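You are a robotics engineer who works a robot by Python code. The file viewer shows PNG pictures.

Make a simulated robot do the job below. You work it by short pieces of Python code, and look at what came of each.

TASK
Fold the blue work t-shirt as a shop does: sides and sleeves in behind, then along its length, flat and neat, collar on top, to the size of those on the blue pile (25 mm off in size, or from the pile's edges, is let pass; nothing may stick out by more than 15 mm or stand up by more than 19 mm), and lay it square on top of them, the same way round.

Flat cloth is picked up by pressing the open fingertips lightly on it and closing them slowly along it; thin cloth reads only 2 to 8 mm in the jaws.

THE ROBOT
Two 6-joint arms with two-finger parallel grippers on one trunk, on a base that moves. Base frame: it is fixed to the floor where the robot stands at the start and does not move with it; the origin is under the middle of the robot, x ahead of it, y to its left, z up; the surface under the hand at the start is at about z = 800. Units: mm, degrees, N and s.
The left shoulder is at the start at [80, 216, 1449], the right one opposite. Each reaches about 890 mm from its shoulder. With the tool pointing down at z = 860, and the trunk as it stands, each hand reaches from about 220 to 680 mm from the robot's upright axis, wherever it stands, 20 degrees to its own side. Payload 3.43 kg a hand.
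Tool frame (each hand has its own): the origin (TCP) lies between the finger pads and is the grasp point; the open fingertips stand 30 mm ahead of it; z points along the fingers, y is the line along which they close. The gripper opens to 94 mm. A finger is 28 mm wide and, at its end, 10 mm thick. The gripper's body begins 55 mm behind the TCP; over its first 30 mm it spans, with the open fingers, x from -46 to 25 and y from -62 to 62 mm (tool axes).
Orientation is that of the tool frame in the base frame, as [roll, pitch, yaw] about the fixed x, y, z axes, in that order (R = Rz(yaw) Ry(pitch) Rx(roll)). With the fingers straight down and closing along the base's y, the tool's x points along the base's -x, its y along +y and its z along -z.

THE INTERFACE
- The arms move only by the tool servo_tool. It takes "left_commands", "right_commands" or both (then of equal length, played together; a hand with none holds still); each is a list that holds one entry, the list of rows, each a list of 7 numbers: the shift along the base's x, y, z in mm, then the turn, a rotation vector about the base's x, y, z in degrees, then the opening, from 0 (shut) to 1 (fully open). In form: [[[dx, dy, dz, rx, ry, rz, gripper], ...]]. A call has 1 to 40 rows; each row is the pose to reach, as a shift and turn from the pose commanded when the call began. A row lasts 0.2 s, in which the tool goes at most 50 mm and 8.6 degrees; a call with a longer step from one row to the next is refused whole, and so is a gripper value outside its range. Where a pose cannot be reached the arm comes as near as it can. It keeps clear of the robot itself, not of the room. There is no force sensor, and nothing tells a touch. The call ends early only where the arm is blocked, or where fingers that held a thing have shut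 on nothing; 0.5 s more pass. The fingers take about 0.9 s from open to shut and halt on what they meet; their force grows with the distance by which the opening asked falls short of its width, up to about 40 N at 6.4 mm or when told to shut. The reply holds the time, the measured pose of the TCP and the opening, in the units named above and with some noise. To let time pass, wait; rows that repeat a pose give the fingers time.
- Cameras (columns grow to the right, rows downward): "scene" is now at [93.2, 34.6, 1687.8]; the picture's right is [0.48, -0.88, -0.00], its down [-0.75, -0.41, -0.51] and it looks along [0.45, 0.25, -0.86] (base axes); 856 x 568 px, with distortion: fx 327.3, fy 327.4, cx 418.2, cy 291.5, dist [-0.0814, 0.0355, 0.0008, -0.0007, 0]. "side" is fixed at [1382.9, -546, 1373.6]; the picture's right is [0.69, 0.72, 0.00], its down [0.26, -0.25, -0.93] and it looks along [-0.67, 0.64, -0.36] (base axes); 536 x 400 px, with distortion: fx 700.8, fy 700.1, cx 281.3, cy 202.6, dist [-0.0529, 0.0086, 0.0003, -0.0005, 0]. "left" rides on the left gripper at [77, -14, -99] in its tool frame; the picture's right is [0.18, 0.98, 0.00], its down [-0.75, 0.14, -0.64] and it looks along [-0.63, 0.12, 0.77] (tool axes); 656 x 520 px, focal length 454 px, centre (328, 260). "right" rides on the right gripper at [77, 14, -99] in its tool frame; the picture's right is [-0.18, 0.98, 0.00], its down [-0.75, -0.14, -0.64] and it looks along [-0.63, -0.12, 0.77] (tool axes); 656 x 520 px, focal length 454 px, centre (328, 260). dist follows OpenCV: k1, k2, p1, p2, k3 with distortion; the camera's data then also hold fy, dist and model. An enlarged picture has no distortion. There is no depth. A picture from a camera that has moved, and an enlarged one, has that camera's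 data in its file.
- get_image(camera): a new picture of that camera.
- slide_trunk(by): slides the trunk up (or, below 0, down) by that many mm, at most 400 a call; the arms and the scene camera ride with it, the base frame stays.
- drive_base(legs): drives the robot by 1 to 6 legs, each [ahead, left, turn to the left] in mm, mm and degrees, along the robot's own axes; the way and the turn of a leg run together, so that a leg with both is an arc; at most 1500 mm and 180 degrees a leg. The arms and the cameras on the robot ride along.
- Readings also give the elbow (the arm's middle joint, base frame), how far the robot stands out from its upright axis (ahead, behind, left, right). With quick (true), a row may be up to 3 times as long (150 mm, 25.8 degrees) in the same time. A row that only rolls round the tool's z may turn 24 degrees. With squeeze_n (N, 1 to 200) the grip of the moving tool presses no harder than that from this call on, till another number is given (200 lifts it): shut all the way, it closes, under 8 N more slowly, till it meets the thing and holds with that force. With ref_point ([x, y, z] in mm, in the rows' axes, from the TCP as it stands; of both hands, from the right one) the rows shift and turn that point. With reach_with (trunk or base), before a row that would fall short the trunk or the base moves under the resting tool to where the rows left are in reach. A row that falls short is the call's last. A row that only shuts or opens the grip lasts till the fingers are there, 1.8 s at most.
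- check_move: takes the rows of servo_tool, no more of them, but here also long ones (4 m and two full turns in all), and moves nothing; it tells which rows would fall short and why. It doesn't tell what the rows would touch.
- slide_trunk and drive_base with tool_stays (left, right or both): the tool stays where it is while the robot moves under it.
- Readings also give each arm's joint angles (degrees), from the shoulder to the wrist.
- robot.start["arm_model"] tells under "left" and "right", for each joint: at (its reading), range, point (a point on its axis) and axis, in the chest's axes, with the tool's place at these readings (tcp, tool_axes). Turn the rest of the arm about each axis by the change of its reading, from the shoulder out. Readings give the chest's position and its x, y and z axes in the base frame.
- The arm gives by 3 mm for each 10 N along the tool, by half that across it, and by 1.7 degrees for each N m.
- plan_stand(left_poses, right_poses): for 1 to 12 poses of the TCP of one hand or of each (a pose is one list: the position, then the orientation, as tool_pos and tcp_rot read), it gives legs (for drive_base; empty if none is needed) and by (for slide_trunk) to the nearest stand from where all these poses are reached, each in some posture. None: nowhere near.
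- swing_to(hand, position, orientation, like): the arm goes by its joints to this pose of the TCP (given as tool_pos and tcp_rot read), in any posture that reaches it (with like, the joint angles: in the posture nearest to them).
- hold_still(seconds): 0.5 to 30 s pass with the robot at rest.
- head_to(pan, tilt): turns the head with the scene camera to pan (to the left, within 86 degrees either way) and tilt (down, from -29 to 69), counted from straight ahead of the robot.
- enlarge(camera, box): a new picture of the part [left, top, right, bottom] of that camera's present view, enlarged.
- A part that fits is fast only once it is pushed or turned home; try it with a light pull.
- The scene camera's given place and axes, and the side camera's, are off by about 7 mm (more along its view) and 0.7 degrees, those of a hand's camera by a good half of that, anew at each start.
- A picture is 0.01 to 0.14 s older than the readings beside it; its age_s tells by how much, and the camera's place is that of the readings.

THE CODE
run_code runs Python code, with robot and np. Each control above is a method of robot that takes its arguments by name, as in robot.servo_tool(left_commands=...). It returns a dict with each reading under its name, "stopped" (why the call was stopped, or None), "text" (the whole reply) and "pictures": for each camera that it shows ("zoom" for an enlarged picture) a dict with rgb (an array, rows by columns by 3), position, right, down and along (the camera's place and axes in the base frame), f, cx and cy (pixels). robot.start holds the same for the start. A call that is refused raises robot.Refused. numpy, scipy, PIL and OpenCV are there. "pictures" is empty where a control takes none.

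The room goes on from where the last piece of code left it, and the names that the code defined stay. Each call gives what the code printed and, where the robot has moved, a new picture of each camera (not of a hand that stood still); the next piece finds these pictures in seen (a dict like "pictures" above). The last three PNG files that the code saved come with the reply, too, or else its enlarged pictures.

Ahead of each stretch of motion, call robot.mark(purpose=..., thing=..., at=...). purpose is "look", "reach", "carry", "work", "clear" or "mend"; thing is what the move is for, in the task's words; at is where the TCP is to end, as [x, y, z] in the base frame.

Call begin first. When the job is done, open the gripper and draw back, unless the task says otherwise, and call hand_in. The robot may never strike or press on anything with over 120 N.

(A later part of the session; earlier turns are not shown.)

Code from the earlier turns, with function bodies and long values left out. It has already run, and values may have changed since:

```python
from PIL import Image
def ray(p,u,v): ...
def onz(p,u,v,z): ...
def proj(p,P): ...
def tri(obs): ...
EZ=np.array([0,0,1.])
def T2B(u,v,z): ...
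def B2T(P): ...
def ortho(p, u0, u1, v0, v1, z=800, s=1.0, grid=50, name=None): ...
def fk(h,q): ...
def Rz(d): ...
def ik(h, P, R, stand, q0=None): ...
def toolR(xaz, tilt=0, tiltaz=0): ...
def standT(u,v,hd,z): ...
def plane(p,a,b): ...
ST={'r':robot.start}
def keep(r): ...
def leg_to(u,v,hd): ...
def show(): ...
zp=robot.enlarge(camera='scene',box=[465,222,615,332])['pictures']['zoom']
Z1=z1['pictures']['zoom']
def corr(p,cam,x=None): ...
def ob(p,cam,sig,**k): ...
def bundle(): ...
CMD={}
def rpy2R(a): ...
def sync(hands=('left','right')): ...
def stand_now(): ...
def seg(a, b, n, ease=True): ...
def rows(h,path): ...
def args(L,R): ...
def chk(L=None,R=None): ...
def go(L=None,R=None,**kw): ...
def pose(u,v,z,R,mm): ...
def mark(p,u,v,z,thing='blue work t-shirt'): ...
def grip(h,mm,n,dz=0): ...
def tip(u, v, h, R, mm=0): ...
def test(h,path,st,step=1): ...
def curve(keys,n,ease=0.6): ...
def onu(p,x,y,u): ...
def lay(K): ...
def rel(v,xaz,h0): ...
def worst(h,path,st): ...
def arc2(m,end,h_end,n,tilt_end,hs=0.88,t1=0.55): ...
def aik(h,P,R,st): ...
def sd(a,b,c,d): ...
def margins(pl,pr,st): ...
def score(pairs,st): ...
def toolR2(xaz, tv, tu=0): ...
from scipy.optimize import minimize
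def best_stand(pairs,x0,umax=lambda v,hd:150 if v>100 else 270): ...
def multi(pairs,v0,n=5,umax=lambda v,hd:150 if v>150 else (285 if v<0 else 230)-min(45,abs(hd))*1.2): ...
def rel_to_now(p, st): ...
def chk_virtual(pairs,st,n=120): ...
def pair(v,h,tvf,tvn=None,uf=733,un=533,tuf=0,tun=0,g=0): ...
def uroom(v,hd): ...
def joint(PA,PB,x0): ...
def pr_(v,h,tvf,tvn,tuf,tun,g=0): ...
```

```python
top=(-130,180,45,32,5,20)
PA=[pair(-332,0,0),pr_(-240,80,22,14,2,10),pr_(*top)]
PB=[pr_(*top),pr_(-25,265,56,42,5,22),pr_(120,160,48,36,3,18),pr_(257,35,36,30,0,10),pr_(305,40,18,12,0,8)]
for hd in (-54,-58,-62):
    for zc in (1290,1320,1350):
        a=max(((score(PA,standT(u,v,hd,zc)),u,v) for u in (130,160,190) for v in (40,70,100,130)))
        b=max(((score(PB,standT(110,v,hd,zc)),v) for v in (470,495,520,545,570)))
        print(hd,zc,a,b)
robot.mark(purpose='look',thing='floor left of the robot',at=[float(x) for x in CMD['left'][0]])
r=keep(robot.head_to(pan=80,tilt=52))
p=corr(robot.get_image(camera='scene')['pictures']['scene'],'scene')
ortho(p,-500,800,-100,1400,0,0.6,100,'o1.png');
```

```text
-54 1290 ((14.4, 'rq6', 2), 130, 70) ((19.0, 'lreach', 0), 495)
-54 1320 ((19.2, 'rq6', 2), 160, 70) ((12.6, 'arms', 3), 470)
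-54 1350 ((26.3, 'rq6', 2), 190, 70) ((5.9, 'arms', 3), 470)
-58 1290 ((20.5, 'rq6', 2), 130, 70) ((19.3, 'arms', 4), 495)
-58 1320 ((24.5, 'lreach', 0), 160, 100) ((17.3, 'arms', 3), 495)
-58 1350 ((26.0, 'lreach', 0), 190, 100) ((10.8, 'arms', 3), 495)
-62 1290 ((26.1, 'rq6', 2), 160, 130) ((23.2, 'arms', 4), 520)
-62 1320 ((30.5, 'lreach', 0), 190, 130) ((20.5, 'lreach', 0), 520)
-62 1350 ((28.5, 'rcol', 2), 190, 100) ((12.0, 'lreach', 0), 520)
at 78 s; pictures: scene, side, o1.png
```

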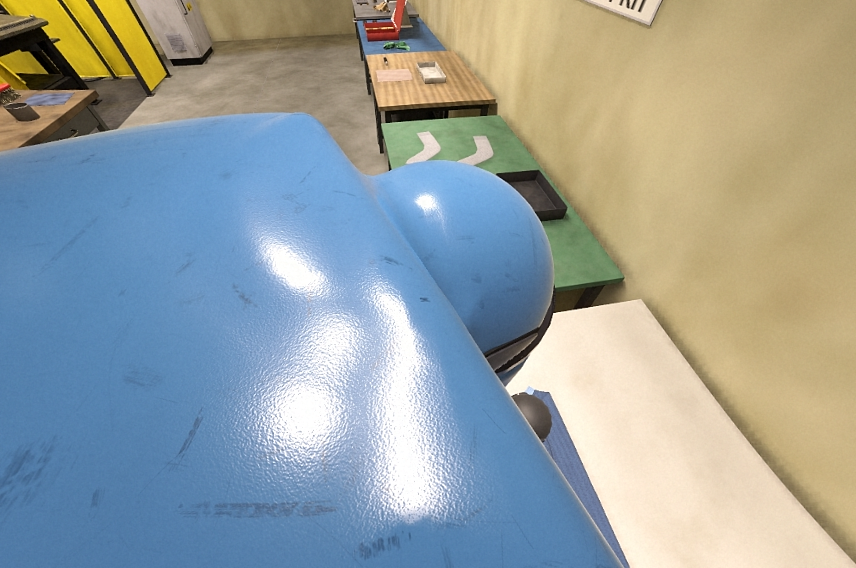

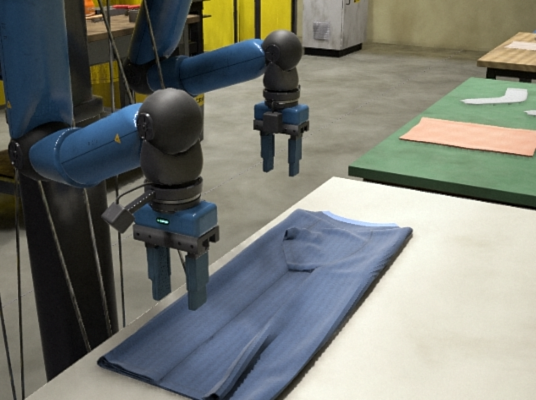

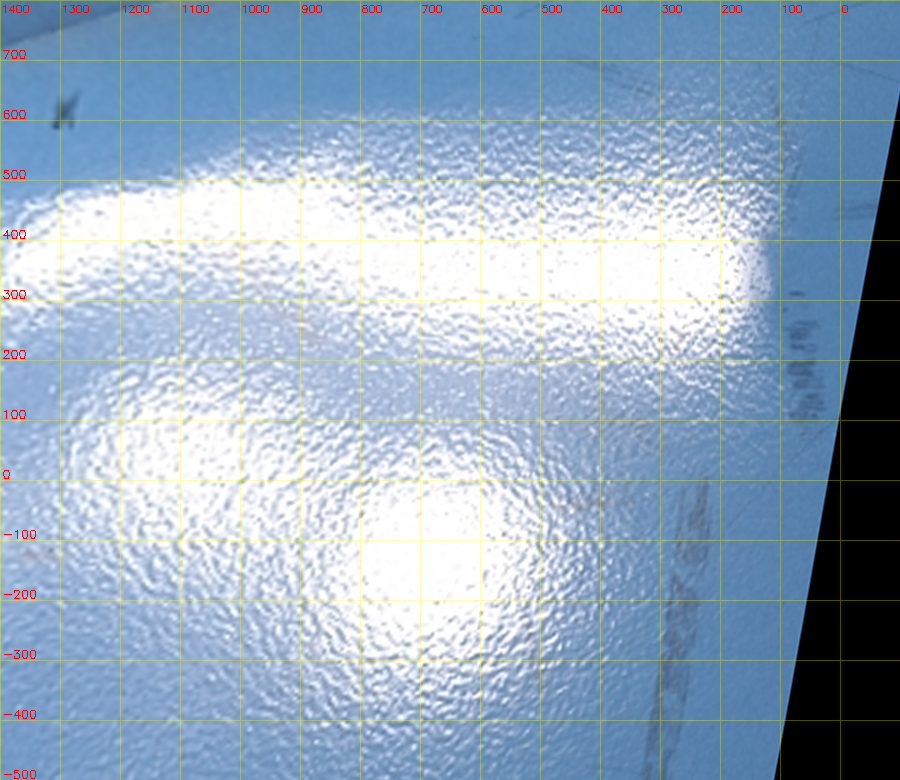

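```python
def pmarg(L,R,st=None):
    st=st or stand_now(); return score(list(zip(L,R)),st)
mark('reach',733,-329,831)
r=keep(robot.drive_base(legs=[leg_to(180,120,-61)])); sync()
r=keep(robot.head_to(pan=14,tilt=56))
RF=toolR2(0,0); RN=toolR2(180,0)
L=seg(CMD['left'],pose(733,-329,1000,RF,50),14); R=seg(CMD['right'],pose(533,-323,1000,RN,50),14)
print(pmarg(L,R)); c=robot.check_move(**args(L,R))['text']; print(c)
if 'every row' in c:
    r=go(L,R); r=keep(robot.slide_trunk(by=-122)); sync()
show()
```

```text
(-8.0, 'lq6', 5)
left hand would fall short: row 5, 6, 7 (row 5: joint 5 at its end (1 is at the shoulder); short by 36.0 mm and 2.0 degrees; another posture of the arm reaches the last pose; with reach_with the robot looks for a place from which the rows are in reach)
t 82.7 stand [184.7 122.9] -61.0 chest z 1438.6 head [14.0, 56.0]
left [486.   15.6 968.9] [-179.8, -0.1, 48.8] open 45.1 q [-1.1, -30.9, 0.0, 139.4, -0.1, -108.6, -89.2] elbow [ 339.  292. 1109.]
right [  97.4 -327.8  965.7] [179.9, 0.0, -131.1] open 43.7 q [16.1, -9.6, 0.0, 123.7, 0.0, -114.1, -105.9] elbow [  29.  -31. 1075.]
at 83 s; pictures: scene, right, left, side
```

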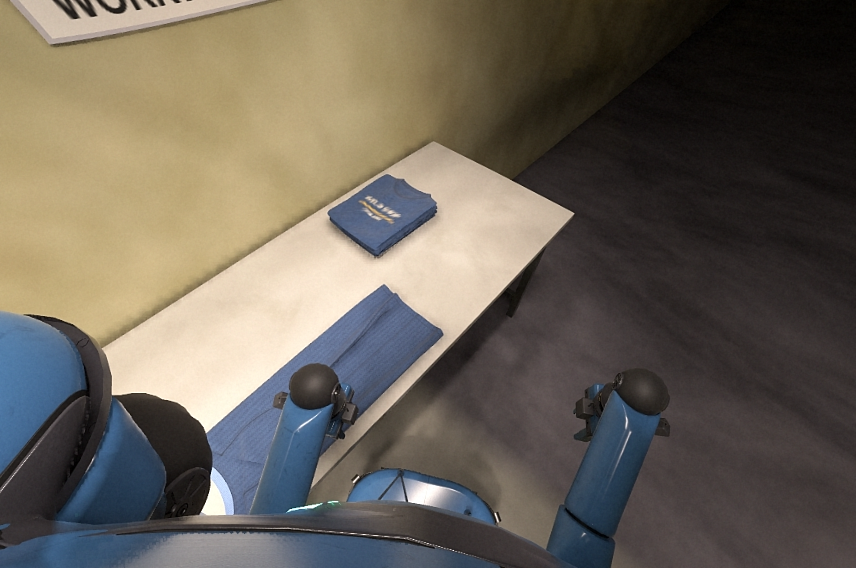

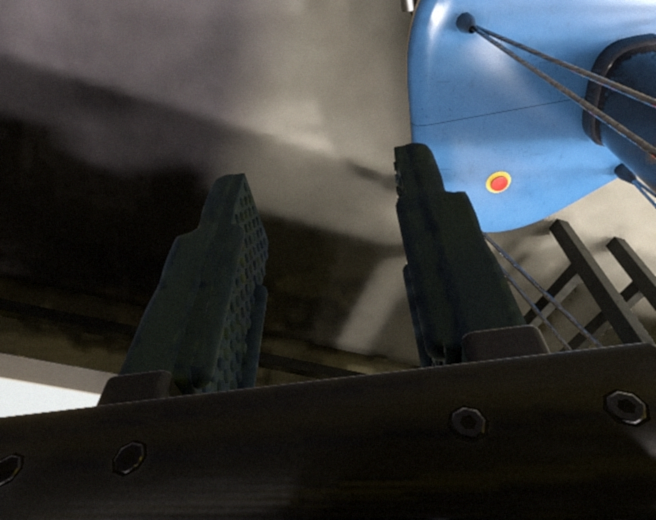

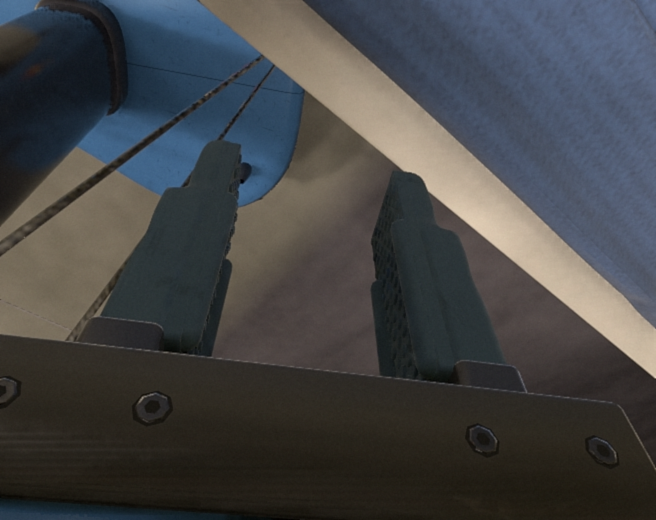

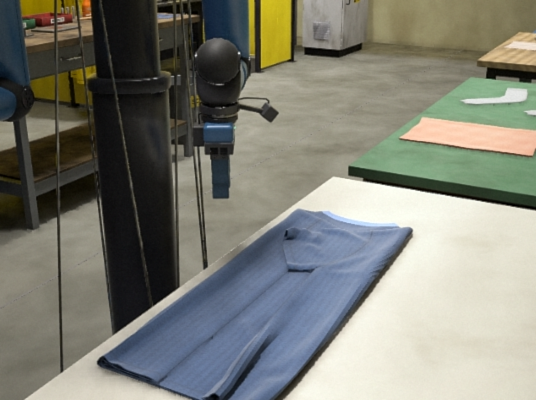

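```python
zpA=robot.enlarge(camera='scene',box=[315,165,455,265])['pictures']['zoom']
n=14
L=seg(CMD['left'],pose(733,-329,997,RF,50),n); R=seg(CMD['right'],pose(533,-323,997,RN,50),n)
for P in (L,R):
    for i,p in enumerate(P): p[0]=p[0]-EZ*32*np.sin(np.pi*(i+1)/n)
print(pmarg(L,R)); c=robot.check_move(**args(L,R))['text']; print(c)
if 'every row' in c:
    r=go(L,R); r=keep(robot.slide_trunk(by=-120)); sync()
show()
Image.fromarray(zpA['rgb']).save('o1.png')
```

```text
(8.1, 'rq6', 0)
every row is in reach
left err [0.4 1.1 0. ] 0.2 open 47.9
right err [ 0.3 -0.9 -0.3] 0.3 open 49.8
t 88.5 stand [184.7 122.9] -61.0 chest z 1318.1 head [14.0, 56.0]
left [ 733.2 -328.1  878.2] [179.9, 0.0, 20.2] open 47.9 q [4.6, 39.9, 0.0, 60.3, 0.0, -100.1, -123.5] elbow [ 556.  -62. 1064.]
right [ 533.6 -323.5  878.2] [179.9, 0.0, -159.7] open 49.8 q [-32.6, 37.3, 0.0, 64.9, 0.1, -102.3, -28.6] elbow [ 253. -172. 1052.]
at 89 s; pictures: scene, right, left, side, o1.png
```

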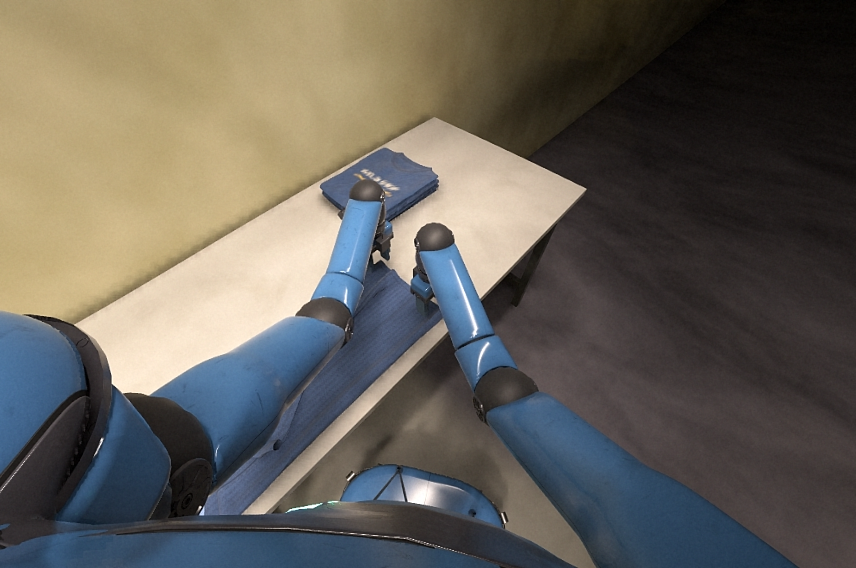

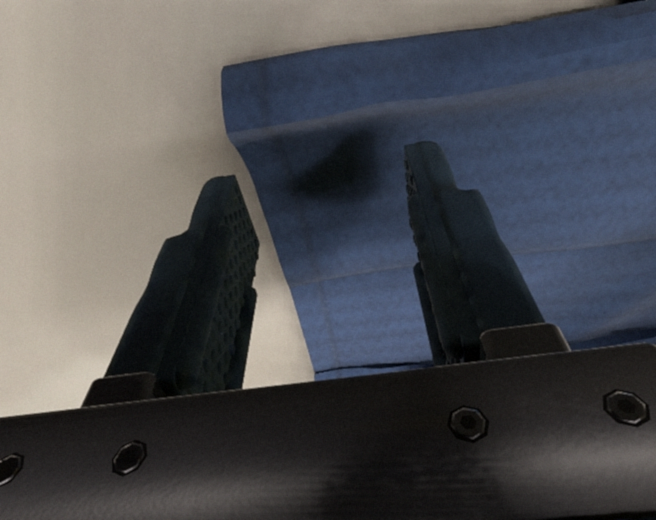

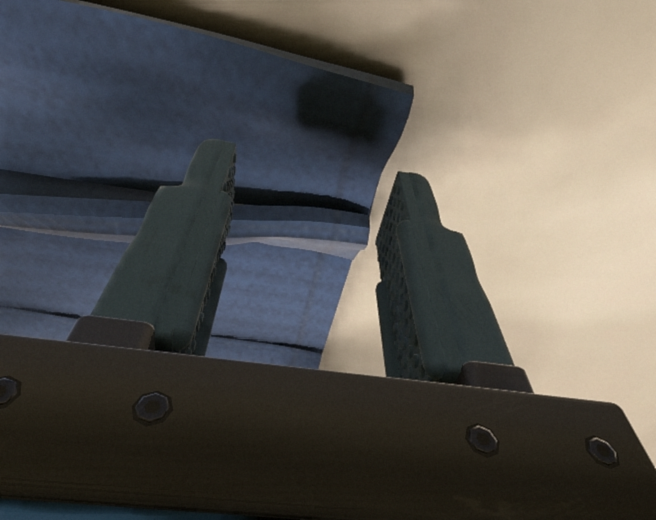

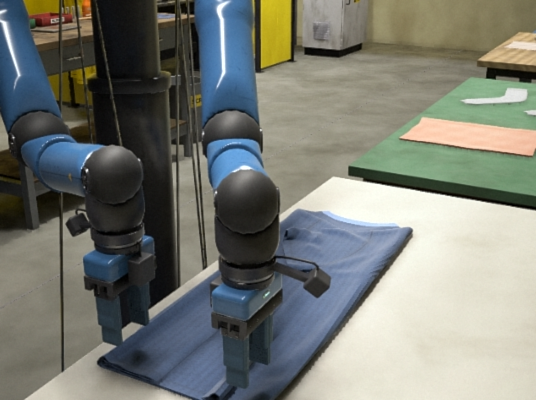

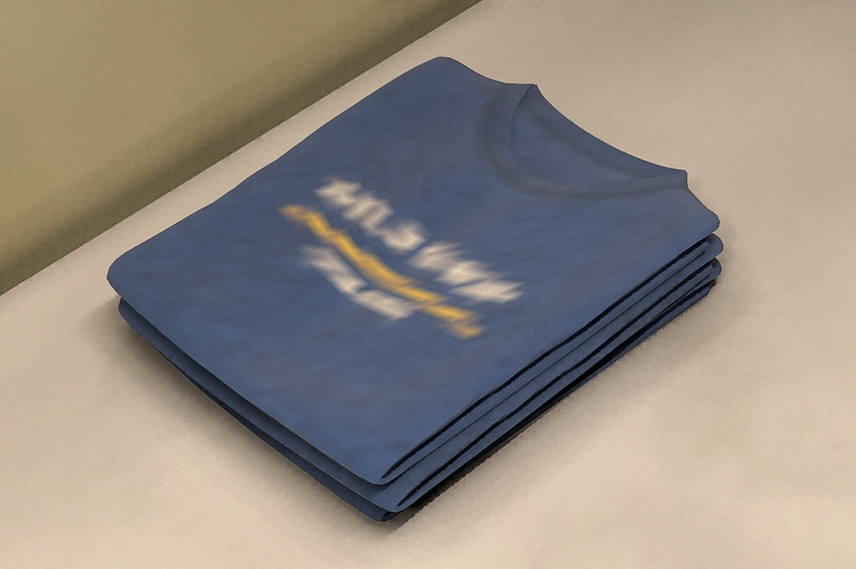

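```python
pl=corr(seen['left'],'left'); pr=corr(seen['right'],'right')
print('far',[B2T(onz(pl,*uv,z)).round() for uv,z in [((413,90),812),((385,170),812),((352,262),807),((320,368),810)]])
print('near',[B2T(onz(pr,*uv,z)).round() for uv,z in [((222,68),810),((230,140),818),((252,185),812),((290,285),809)]])
cz=[corr(x,'scene') for x in (Z1,zp,zpA)]
for n,uvs in dict(neckF=[(576,247),(607,145),(536,84)],neckN=[(626,378),(720,304),(686,171)],shN=[(611,423),(730,376),(719,224)],shF=[(528,181),(528,79),(445,57)],FL=[(156,150),(110,154),(108,272)],NL=[None,(251,476),(382,484)],NL2=[None,(249,505),(388,511)],stripeF=[None,(300,162),(283,208)],stripeN=[None,(417,376),(478,334)]).items():
    P,e=tri([(c,*uv) for c,uv in zip(cz,uvs) if uv]); print(n,B2T(P).round(),e)
```

```text
far [array([ 759., -360.,  812.]), array([ 726., -359.,  812.]), array([ 672., -357.,  807.]), array([ 590., -356.,  810.])]
near [array([ 501., -355.,  810.]), array([ 525., -358.,  818.]), array([ 548., -357.,  812.]), array([ 609., -356.,  809.])]
neckF [1070. -772.  847.] [0.3, 1.2, 1.5]
neckN [ 925. -774.  847.] [0.9, 0.9, 1.7]
shN [ 866. -741.  857.] [1.9, 1.5, 3.2]
shF [1131. -739.  859.] [1.2, 0.8, 1.9]
FL [1134. -429.  851.] [0.7, 0.7, 1.4]
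NL [ 873. -431.  838.] [1.0, 1.0]
NL2 [ 856. -422.  834.] [2.7, 2.7]
stripeF [1098. -552.  851.] [2.1, 2.1]
stripeN [ 911. -554.  853.] [0.5, 0.5]
at 89 s; pictures: none, as the robot has not moved
```

```python
gl,gr=CMD['left'][2]*94,CMD['right'][2]*94
L=seg(CMD['left'],pose(735,-328,842,RF,gl),3,False); L+=seg(L[-1],pose(735,-328,832,RF,gl),3,False)
R=seg(CMD['right'],pose(536,-325.5,842,RN,gr),3,False); R+=seg(R[-1],pose(536,-325.5,832,RN,gr),3,False)
r=go(L,R)
ez=[r[h+'_tool_pos'][2]-CMD[h][0][2] for h in ('left','right')]
if min(ez)>0.9:
    mark('work',735,-307,832)
    L=seg(CMD['left'],pose(735,-307,832,RF,6),10,False); R=seg(CMD['right'],pose(536,-304,832,RN,6),10,False)
    L.append([L[-1][0],RF,0]); R.append([R[-1][0],RN,0])
    r=go(L,R)
show()
a=robot.enlarge(camera='left',box=[200,60,440,250]); b=robot.enlarge(camera='right',box=[200,60,440,250])
```

```text
left err [-0.2  0.1  2.9] 0.4 open 47.9
right err [-0.8  0.2  3.2] 0.5 open 49.8
left err [-0.1 -0.3  2.7] 0.3 open 3.6
right err [ 0.1 -0.7  3.4] 0.4 open 8.1
t 97.6 stand [184.7 122.9] -61.0 chest z 1318.2 head [14.0, 56.0]
left [ 734.9 -307.3  834.7] [179.9, 0.0, 19.7] open 3.6 q [6.0, 36.5, 0.0, 58.4, 0.1, -94.9, -125.3] elbow [ 553.  -46. 1049.]
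right [ 536.1 -304.7  835.4] [-179.6, 0.0, -160.2] open 8.1 q [-34.6, 35.7, 0.0, 60.0, -0.4, -95.6, -26.2] elbow [ 251. -162. 1045.]
at 98 s; pictures: scene, right, left, side, 117_zoom.png, 118_zoom.png
```

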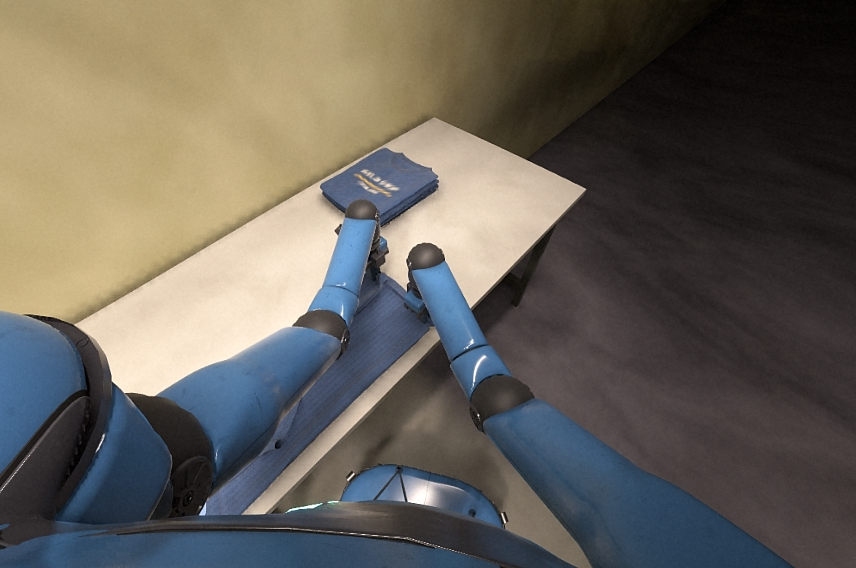

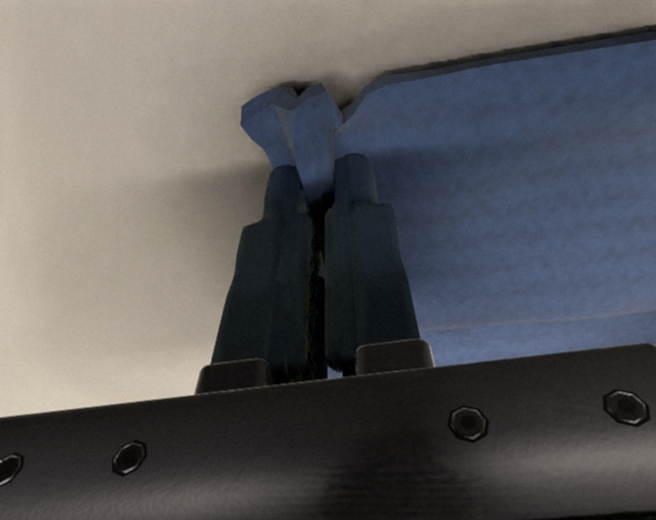

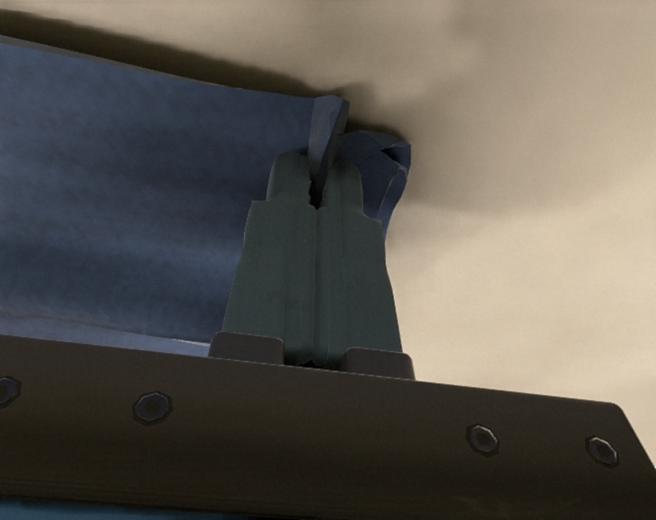

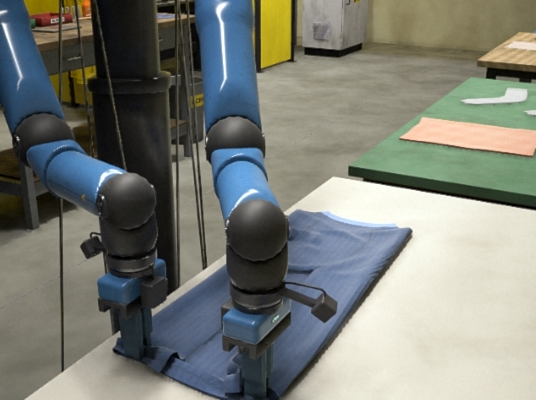

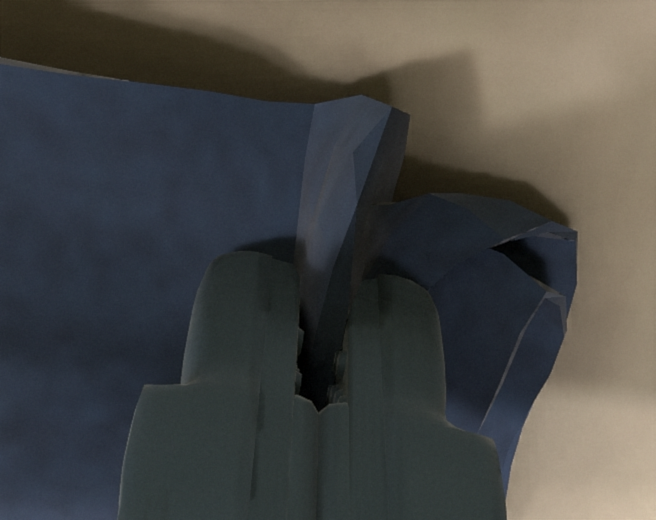

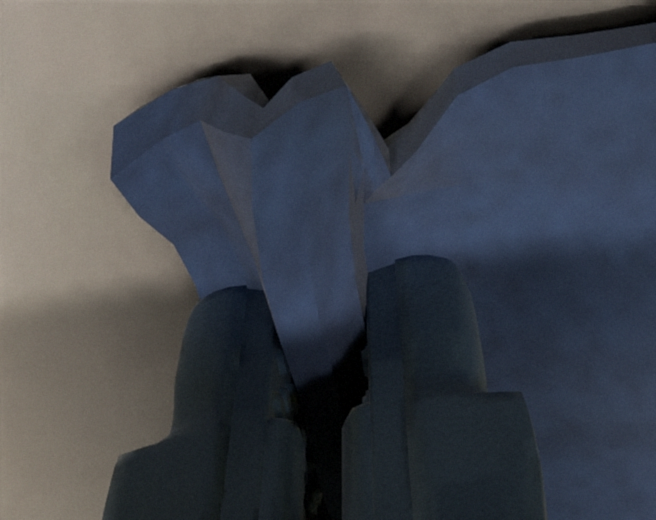

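```python
a=robot.enlarge(camera='side',box=[190,320,310,400]); b=robot.enlarge(camera='side',box=[95,310,215,400])
pl=corr(seen['left'],'left'); pr=corr(seen['right'],'right')
print([B2T(onz(pl,*uv,z)).round() for uv,z in [((411,145),810),((383,235),806),((310,98),812),((0,37),812)]])
print([B2T(onz(pr,*uv,z)).round() for uv,z in [((241,105),810),((385,75),808),((650,28),808)]])
```

```text
[array([ 757., -333.,  810.]), array([ 722., -335.,  806.]), array([ 767., -302.,  812.]), array([ 768., -225.,  812.])]
[array([ 503., -322.,  810.]), array([ 503., -282.,  808.]), array([ 504., -216.,  808.])]
at 98 s; pictures: 120_zoom.png, 121_zoom.png
```

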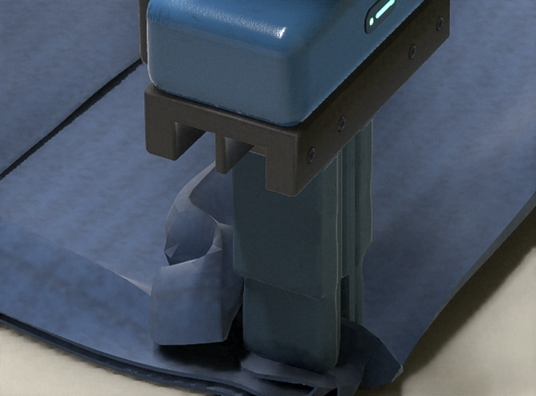

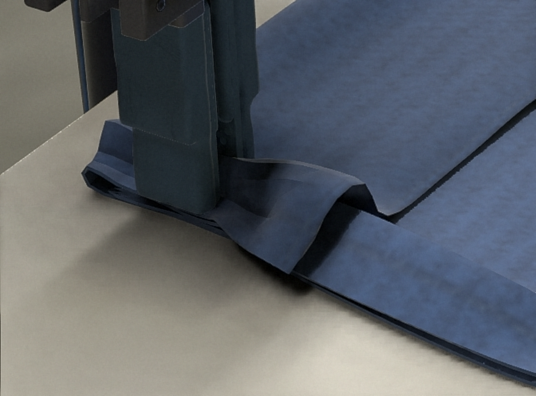

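```python
def path3(keys,n,ease=0.5,uf=735,un=536):
    K=curve(keys,n,ease); P=[pair(v,h,a,b,uf,un,c,d,max(g,0)) for v,h,a,b,c,d,g in K]
    return [p[0] for p in P],[p[1] for p in P]
L,R=path3([(-305.5,1,0,0,0,0,0),(-288,35,8,5,1,4,0),(-235,88,24,16,2,11,0),(-128,182,45,32,5,20,0)],16)
print(pmarg(L,R)); c=robot.check_move(**args(L,R))['text']; print(c)
if 'every row' in c:
    mark('work',735,255,860)
    r=go(L,R); show()
    a=robot.enlarge(camera='side',box=[90,120,420,400])
```

```text
(30.3, 'rq6', 15)
right hand would fall short: row 12, 13, 14, 15, 16 (row 12: the arm would meet the robot's body; short by 19.0 mm and 2.0 degrees; no clear posture reaches the last pose from here; it does with the base -71.0 mm ahead and 71.0 to the left; with reach_with the robot looks for a place from which the rows are in reach)
at 98 s; pictures: scene, side
```

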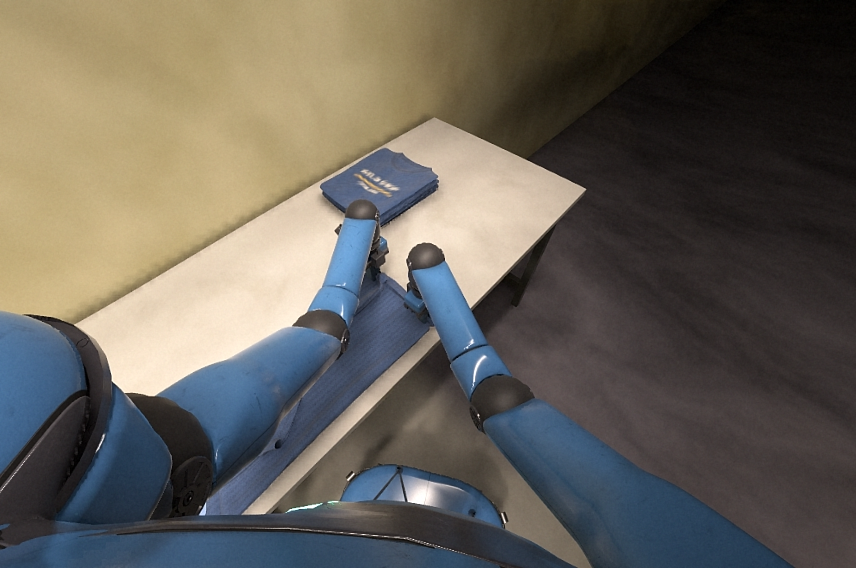

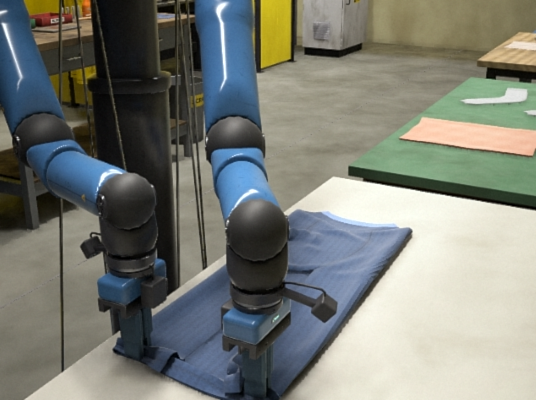

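```python
for i in (9,10,11,12,15):
    q,o,caps,C,c=aik('right',R[i][0],R[i][1],stand_now()); m=margins(L[i],R[i],stand_now())
    print(i+1,B2T(R[i][0]).round(),q.round(),'E',caps[0][1].round(),'W',caps[1][1].round(),{k:round(m[k]) for k in ('arms','rcol','lcol')})
for top in [(-128,182,45,32,5,10),(-128,182,45,22,5,20),(-128,182,45,20,0,12),(-128,182,55,20,0,25),(-150,165,42,20,0,15),(-165,150,38,20,0,15)]:
    t=np.array(top)
    L,R=path3([(-305.5,1,0,0,0,0,0),(-288,35,8,4,1,3,0),(-235,88,*(t[2:]*.52),0),(*top,0)],16)
    print(top,pmarg(L,R),robot.check_move(**args(L,R))['text'][:130])
```

```text
10 [ 528. -183.  953.] [ -54.   20.  103.  -21. -104.  -18.] E [ 173.  -86. -327.] W [ 340.  145. -183.] {'arms': 80, 'rcol': 65, 'lcol': 92}
11 [ 528. -168.  965.] [ -57.   20.  106.  -23. -105.  -18.] E [ 166.  -84. -328.] W [ 319.  151. -175.] {'arms': 77, 'rcol': 60, 'lcol': 92}
12 [ 527. -154.  976.] [ -59.   20.  107.  -26. -105.  -18.] E [ 159.  -81. -329.] W [ 300.  157. -168.] {'arms': 73, 'rcol': 54, 'lcol': 92}
13 [ 527. -141.  986.] [ -62.   20.  109.  -29. -106.  -17.] E [ 154.  -78. -329.] W [ 283.  162. -162.] {'arms': 70, 'rcol': 49, 'lcol': 92}
16 [ 526. -113. 1007.] [ -67.   20.  111.  -34. -107.  -17.] E [ 143.  -69. -327.] W [ 248.  174. -148.] {'arms': 53, 'rcol': 36, 'lcol': 92}
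(-128, 182, 45, 32, 5, 10) (-1.6, 'rq6', 15) right hand would fall short: row 11, 12, 13, 14, 15, 16 (row 11: the arm would meet the robot's body; short by 9.0 mm and 1.0 degr
(-128, 182, 45, 22, 5, 20) (15.6, 'rq6', 15) right hand would fall short: row 13, 14, 15, 16 (row 13: the arm would meet the robot's body; short by 6.0 mm and 1.0 degrees; no 
(-128, 182, 45, 20, 0, 12) (-12.7, 'rq6', 15) right hand would fall short: row 13, 14, 15, 16 (row 13: the arm would meet the robot's body; short by 4.0 mm and 0.0 degrees; no 
(-128, 182, 55, 20, 0, 25) (31.5, 'rq6', 15) right hand would fall short: row 14, 15, 16 (row 14: the arm would meet the robot's body; short by 10.0 mm and 1.0 degrees; no cle
(-150, 165, 42, 20, 0, 15) (9.5, 'rq6', 15) right hand would fall short: row 15, 16 (row 15: the arm would meet the robot's body; short by 5.0 mm and 1.0 degrees; no clear po
(-165, 150, 38, 20, 0, 15) (20.7, 'rq6', 15) every row is in reach
at 98 s; pictures: scene, side
```

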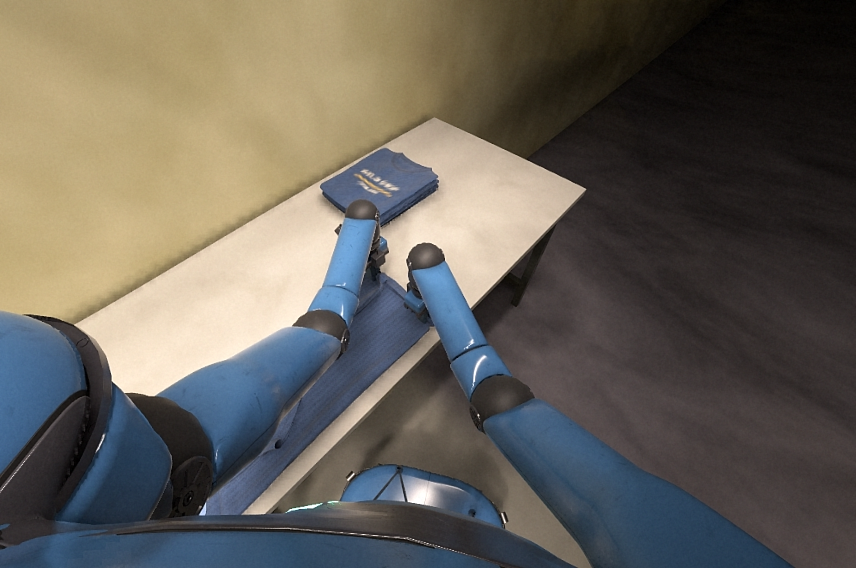

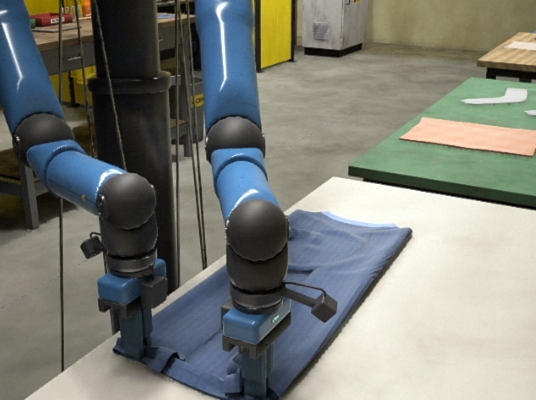

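```python
import re
def world(h,q):
    s=stand_now(); p,Rm,pts=fk(h,q); C=Rz(s[2]); return [C@p+np.array([s[0],s[1],s[3]]),C@Rm,0],pts
away=world('left',[50,45,0,50,0,-70,-120])[0]
BND=[]
for q2 in (-25,-10,0,10,20,30,40):
    yaws=list(range(-2,-84,-3))
    W=[world('right',[y,q2,0,100,0,-80,-20]) for y in yaws]
    t=robot.check_move(**args([away]*len(W),[w[0] for w in W]))['text']
    m=re.search(r'right hand would fall short: row (\d+).*?\(row \d+: ([^;]*)',t)
    if m:
        i=int(m.group(1))-1; BND.append(W[i][1][3]); print(q2,yaws[i],W[i][1][3].round(),m.group(2))
    else: print(q2,t[:100])
```

```text
-25 -65 [  29. -324. -344.] the arm would meet the robot's body
-10 -65 [  69. -240. -363.] the arm would meet the robot's body
0 -62 [  97. -183. -362.] the arm would meet the robot's body
10 -59 [ 131. -131. -350.] the arm would meet the robot's body
20 -59 [ 162.  -80. -328.] the arm would meet the robot's body
30 -59 [ 190.  -33. -295.] the arm would meet the robot's body
40 -59 [ 214.    8. -254.] the arm would meet the robot's body
at 98 s; pictures: scene, side
```

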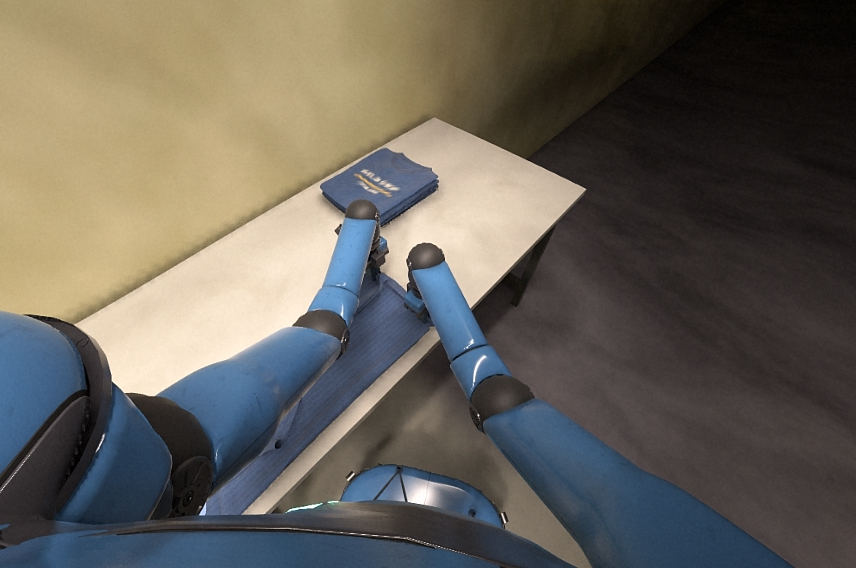

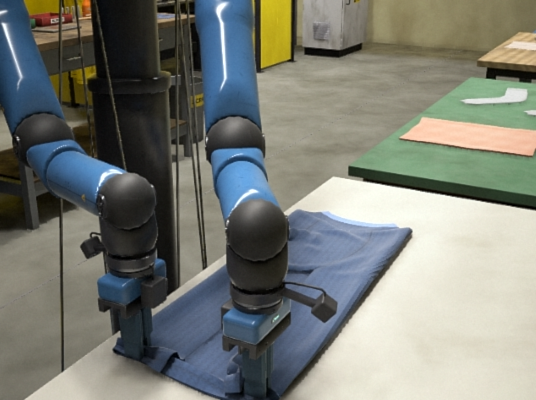

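```python
_m0=margins
def margins(pl,pr,st):
    m=_m0(pl,pr,st)
    for h,p in (('left',pl),('right',pr)): m[h[0]+'in']=5*(aik(h,p[0],p[1],st)[0][0]+56.5)
    return m
sA=stand_now()
for top in [(-150,165,55,20,5,20),(-160,155,55,22,8,18),(-140,175,58,18,5,23)]:
    print(top,score([pr_(*top)],sA))
    PB=[pr_(*top),pr_(-25,265,58,42,5,22),pr_(120,150,48,32,3,16),pr_(243,35,36,26,0,8),pr_(292,40,16,8,0,6)]
    res=[(score(PB,standT(u,v,hd,1318)),u,v,hd) for u in (110,135) for v in (440,465,490,515) for hd in (-44,-48,-52,-56)]
    res.sort(reverse=True); print(res[:3])
```

```text
(-150, 165, 55, 20, 5, 20) (-7.9, 'rin', 0)
[((4.0, 'lreach', 0), 135, 465, -44), ((-0.5, 'lreach', 0), 135, 490, -48), ((-4.7, 'rin', 3), 110, 440, -44)]
(-160, 155, 55, 22, 8, 18) (-7.0, 'rin', 0)
[((-1.6, 'lreach', 0), 135, 465, -44), ((-4.7, 'rin', 3), 110, 440, -44), ((-5.1, 'rin', 3), 110, 465, -48)]
(-140, 175, 58, 18, 5, 23) (-8.4, 'rin', 0)
[((7.5, 'rin', 3), 135, 515, -52), ((7.2, 'rin', 3), 135, 490, -48), ((6.6, 'rin', 3), 135, 465, -44)]
at 98 s; pictures: none, as the robot has not moved
```

```python
top=(-167,148,40,20,2,15)
PB=[pr_(*top),pr_(-85,235,55,40,5,22),pr_(-10,150,48,32,3,16),pr_(113,35,36,28,0,8),pr_(162,40,16,10,0,6)]
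res=[(score(PB,standT(u,v,hd,1318)),u,v,hd) for u in (110,135) for v in (350,375,400,425) for hd in (-44,-48,-52,-56,-61)]
res.sort(reverse=True); print(res[:6])
L,R=path3([(-305.5,1,0,0,0,0,0),(-290,32,8,4,0,3,0),(-238,82,23,11,1,8,0),(*top,0)],14)
print(pmarg(L,R)); c=robot.check_move(**args(L,R))['text']; print(c)
if 'every row' in c:
    mark('work',735,255,860)
    r=go(L,R); show()
    a=robot.enlarge(camera='side',box=[90,120,420,400])
```

```text
[((26.6, 'rin', 3), 135, 375, -44), ((26.3, 'lreach', 0), 135, 400, -48), ((21.8, 'lreach', 0), 135, 425, -52), ((15.4, 'lreach', 0), 110, 375, -44), ((13.9, 'rin', 3), 110, 350, -44), ((13.4, 'rin', 3), 110, 375, -48)]
(0.9, 'rin', 13)
every row is in reach
left err [-0.3 -1.2 -1.1] 0.2 open 3.4
right err [-0.1 -0.  -1.3] 0.3 open 8.1
t 101.6 stand [184.7 122.9] -61.0 chest z 1318.1 head [14.0, 56.0]
left [ 733.6 -148.9  970.9] [140.0, -1.6, 21.1] open 3.4 q [32.3, 7.6, 0.0, 120.0, 33.9, -101.5, -136.0] elbow [486. 115. 964.]
right [ 528.1 -157.1  974.9] [-159.5, 14.3, -154.9] open 8.1 q [-56.4, 21.6, 0.0, 106.3, -18.9, -109.4, -16.3] elbow [202. -68. 995.]
at 102 s; pictures: scene, right, left, side, 141_zoom.png
```

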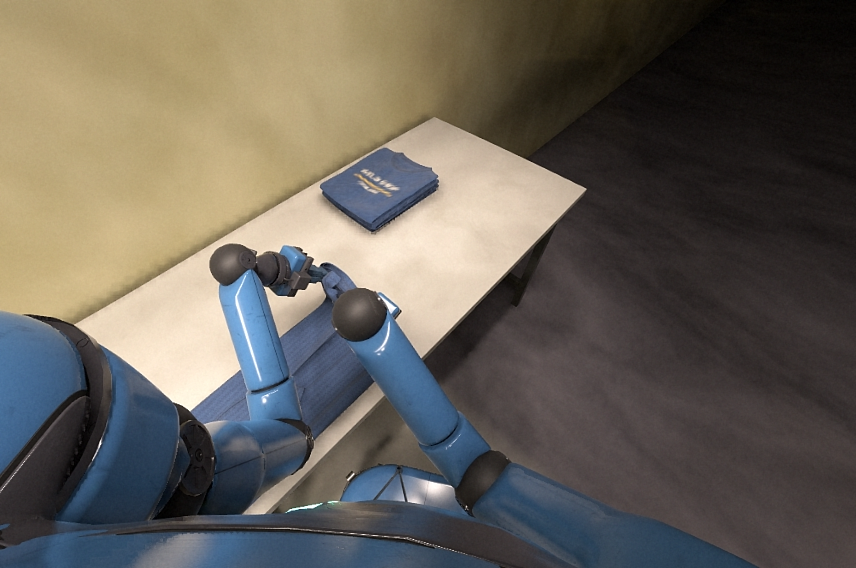

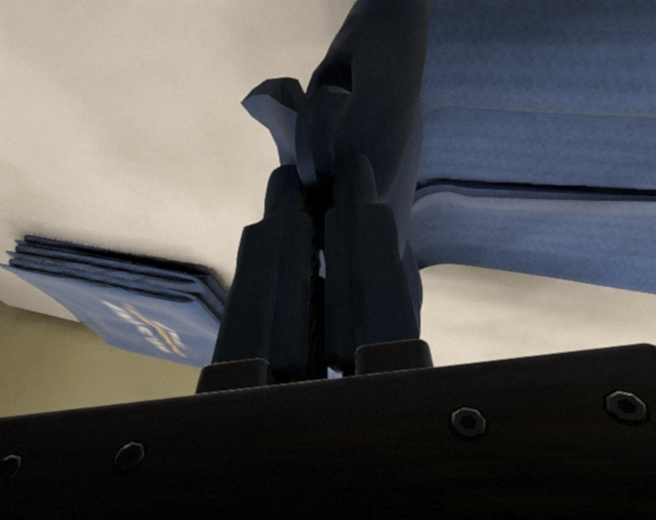

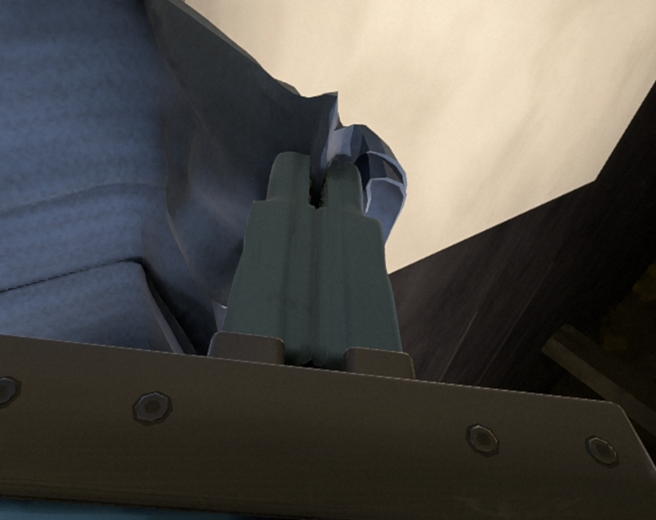

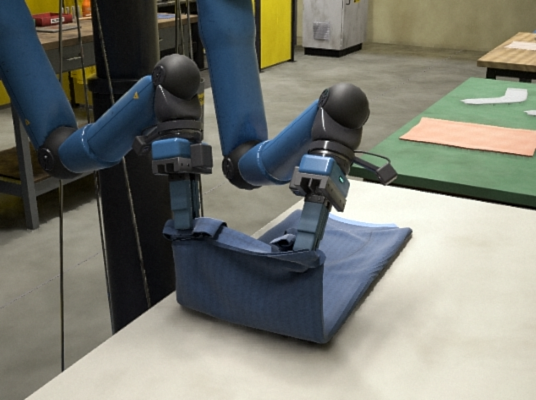

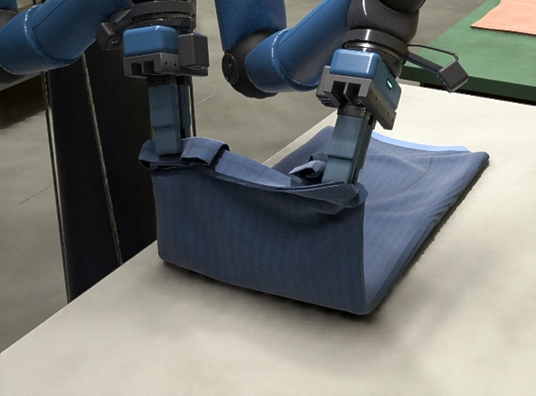

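```python
r=keep(robot.drive_base(legs=[leg_to(128,385,-46)],tool_stays='both')); sync(); show()
L,R=path3([(*top,0),(-125,195,48,30,4,19,0),(-80,235,55,40,5,22,0)],7)
print(pmarg(L,R)); c=robot.check_move(**args(L,R))['text']; print(c)
if 'every row' in c and not r['stopped']:
    r=go(L,R); show()
```

```text
t 108.2 stand [126.9 381.3] -46.1 chest z 1318.1 head [14.0, 56.0]
left [ 732.6 -149.6  970.1] [140.1, -1.6, 21.4] open 3.4 q [-5.8, 51.5, 0.0, 46.3, 23.9, -65.4, -131.2] elbow [ 526.  233. 1122.]
right [ 527.4 -158.2  974.2] [-159.5, 14.1, -155.0] open 8.1 q [-15.3, 32.6, 0.0, 87.7, -8.8, -97.0, -35.9] elbow [ 221.   59. 1033.]
(39.7, 'lreach', 0)
every row is in reach
left err [-0.4  1.6  0.6] 0.2 open 3.4
right err [-0.1  1.2  0.7] 0.1 open 7.8
t 110.2 stand [126.9 381.4] -46.1 chest z 1318.1 head [14.0, 56.0]
left [ 732.   -53.9 1053.7] [125.0, -2.8, 24.0] open 3.4 q [2.2, 33.8, 0.0, 87.7, 33.1, -76.4, -128.0] elbow [ 505.  313. 1038.]
right [ 524.7  -60.9 1058. ] [-137.8, 16.7, -145.4] open 7.8 q [-30.9, 24.7, 0.0, 110.4, -28.9, -97.9, -36.9] elbow [ 206.  126. 1005.]
at 110 s; pictures: scene, right, left, side
```

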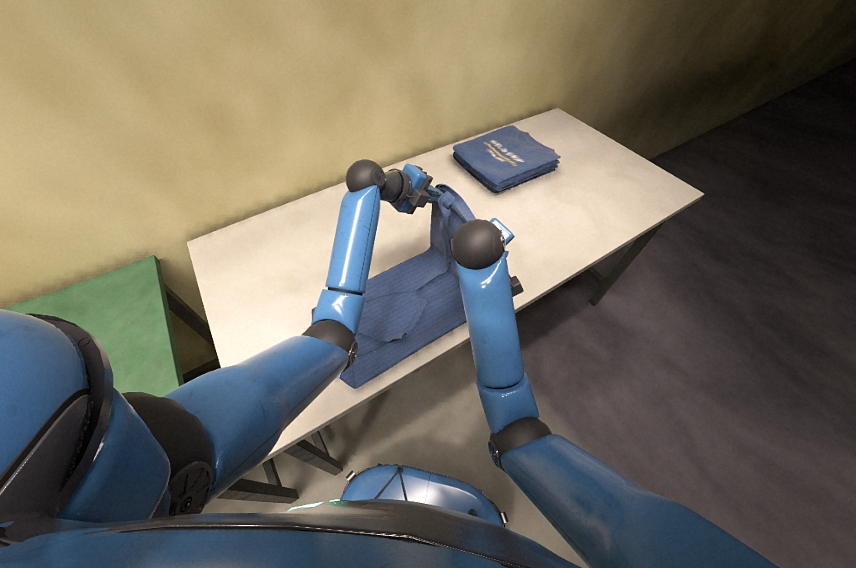

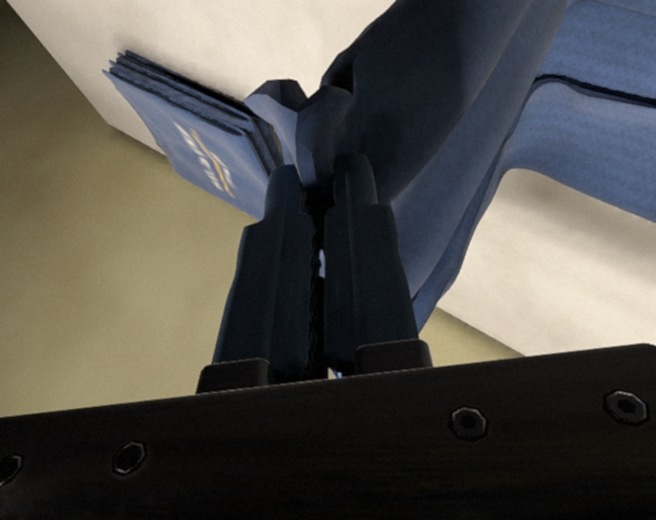

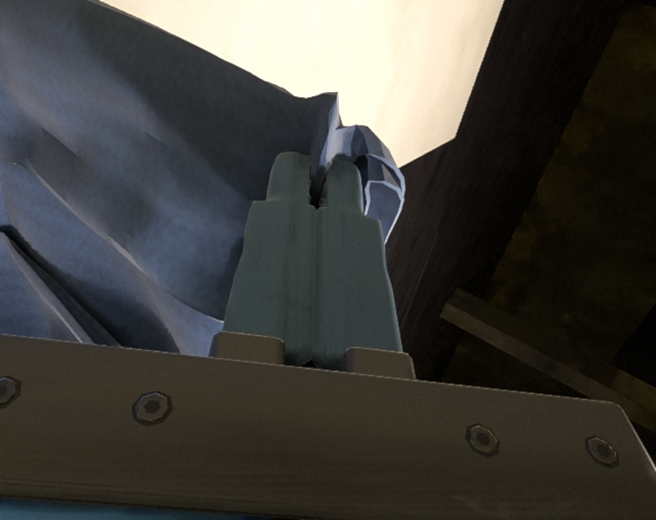

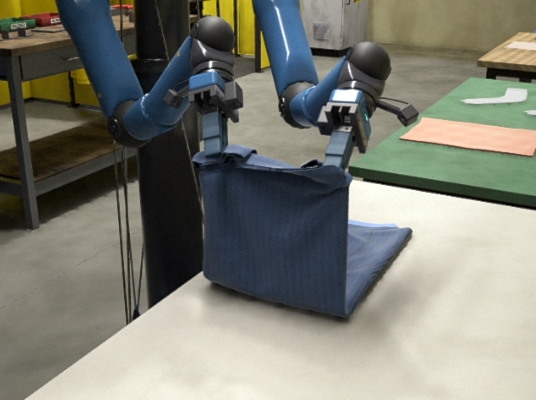

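```python
x,y,hd=ST['r']['robot x, y, heading']; u_,v_=B2T([x,y,0])[:2]
r=keep(robot.drive_base(legs=[leg_to(u_,v_+115,hd-20)])); sync(); show()
t_=B2T(CMD['left'][0]+30*CMD['left'][1][:,2]); t2=B2T(CMD['right'][0]+30*CMD['right'][1][:,2]); print(t_,t2)
L,R=path3([(t_[1],235,55,40,5,22,0),(120,140,48,34,3,15,0),(185,78,41,30,1,10,0),(215,52,38,28,0,8,0)],14)
print(pmarg(L,R)); c=robot.check_move(**args(L,R))['text']; print(c)
if 'every row' in c and not r['stopped']:
    r=go(L,R); show()
    a=robot.enlarge(camera='side',box=[200,150,460,345])
```

```text
t 112.6 stand [126.1 498.6] -45.9 chest z 1318.1 head [14.0, 56.0]
left [ 731.7   60.6 1053.9] [125.0, -2.8, 24.1] open 3.4 q [2.2, 33.9, 0.0, 87.5, 33.1, -76.4, -128.0] elbow [ 504.  428. 1038.]
right [ 524.3   54.  1058. ] [-137.8, 16.8, -145.4] open 7.8 q [-30.9, 24.8, 0.0, 110.4, -28.8, -97.9, -36.9] elbow [ 206.  240. 1005.]
[ 734.251067     36.16297062 1036.71325005] [ 535.59674402   36.15557796 1036.72439948]
(32.0, 'rin', 13)
every row is in reach
left err [-0.5 -0.1  0.2] 0.2 open 3.4
right err [-0.1  0.7 -0.2] 0.2 open 7.8
t 116.6 stand [126.2 498.4] -46.0 chest z 1318.1 head [14.0, 56.0]
left [734.5 233.4 876.8] [142.1, 0.2, 19.9] open 3.4 q [16.0, 17.7, 0.0, 88.8, 32.4, -86.3, -146.5] elbow [462. 516. 984.]
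right [531.7 229.6 879. ] [-152.0, 7.0, -156.3] open 7.8 q [-50.2, 21.2, 0.0, 87.2, -28.6, -100.4, -4.9] elbow [191. 301. 994.]
at 117 s; pictures: scene, right, left, side, 150_zoom.png
```

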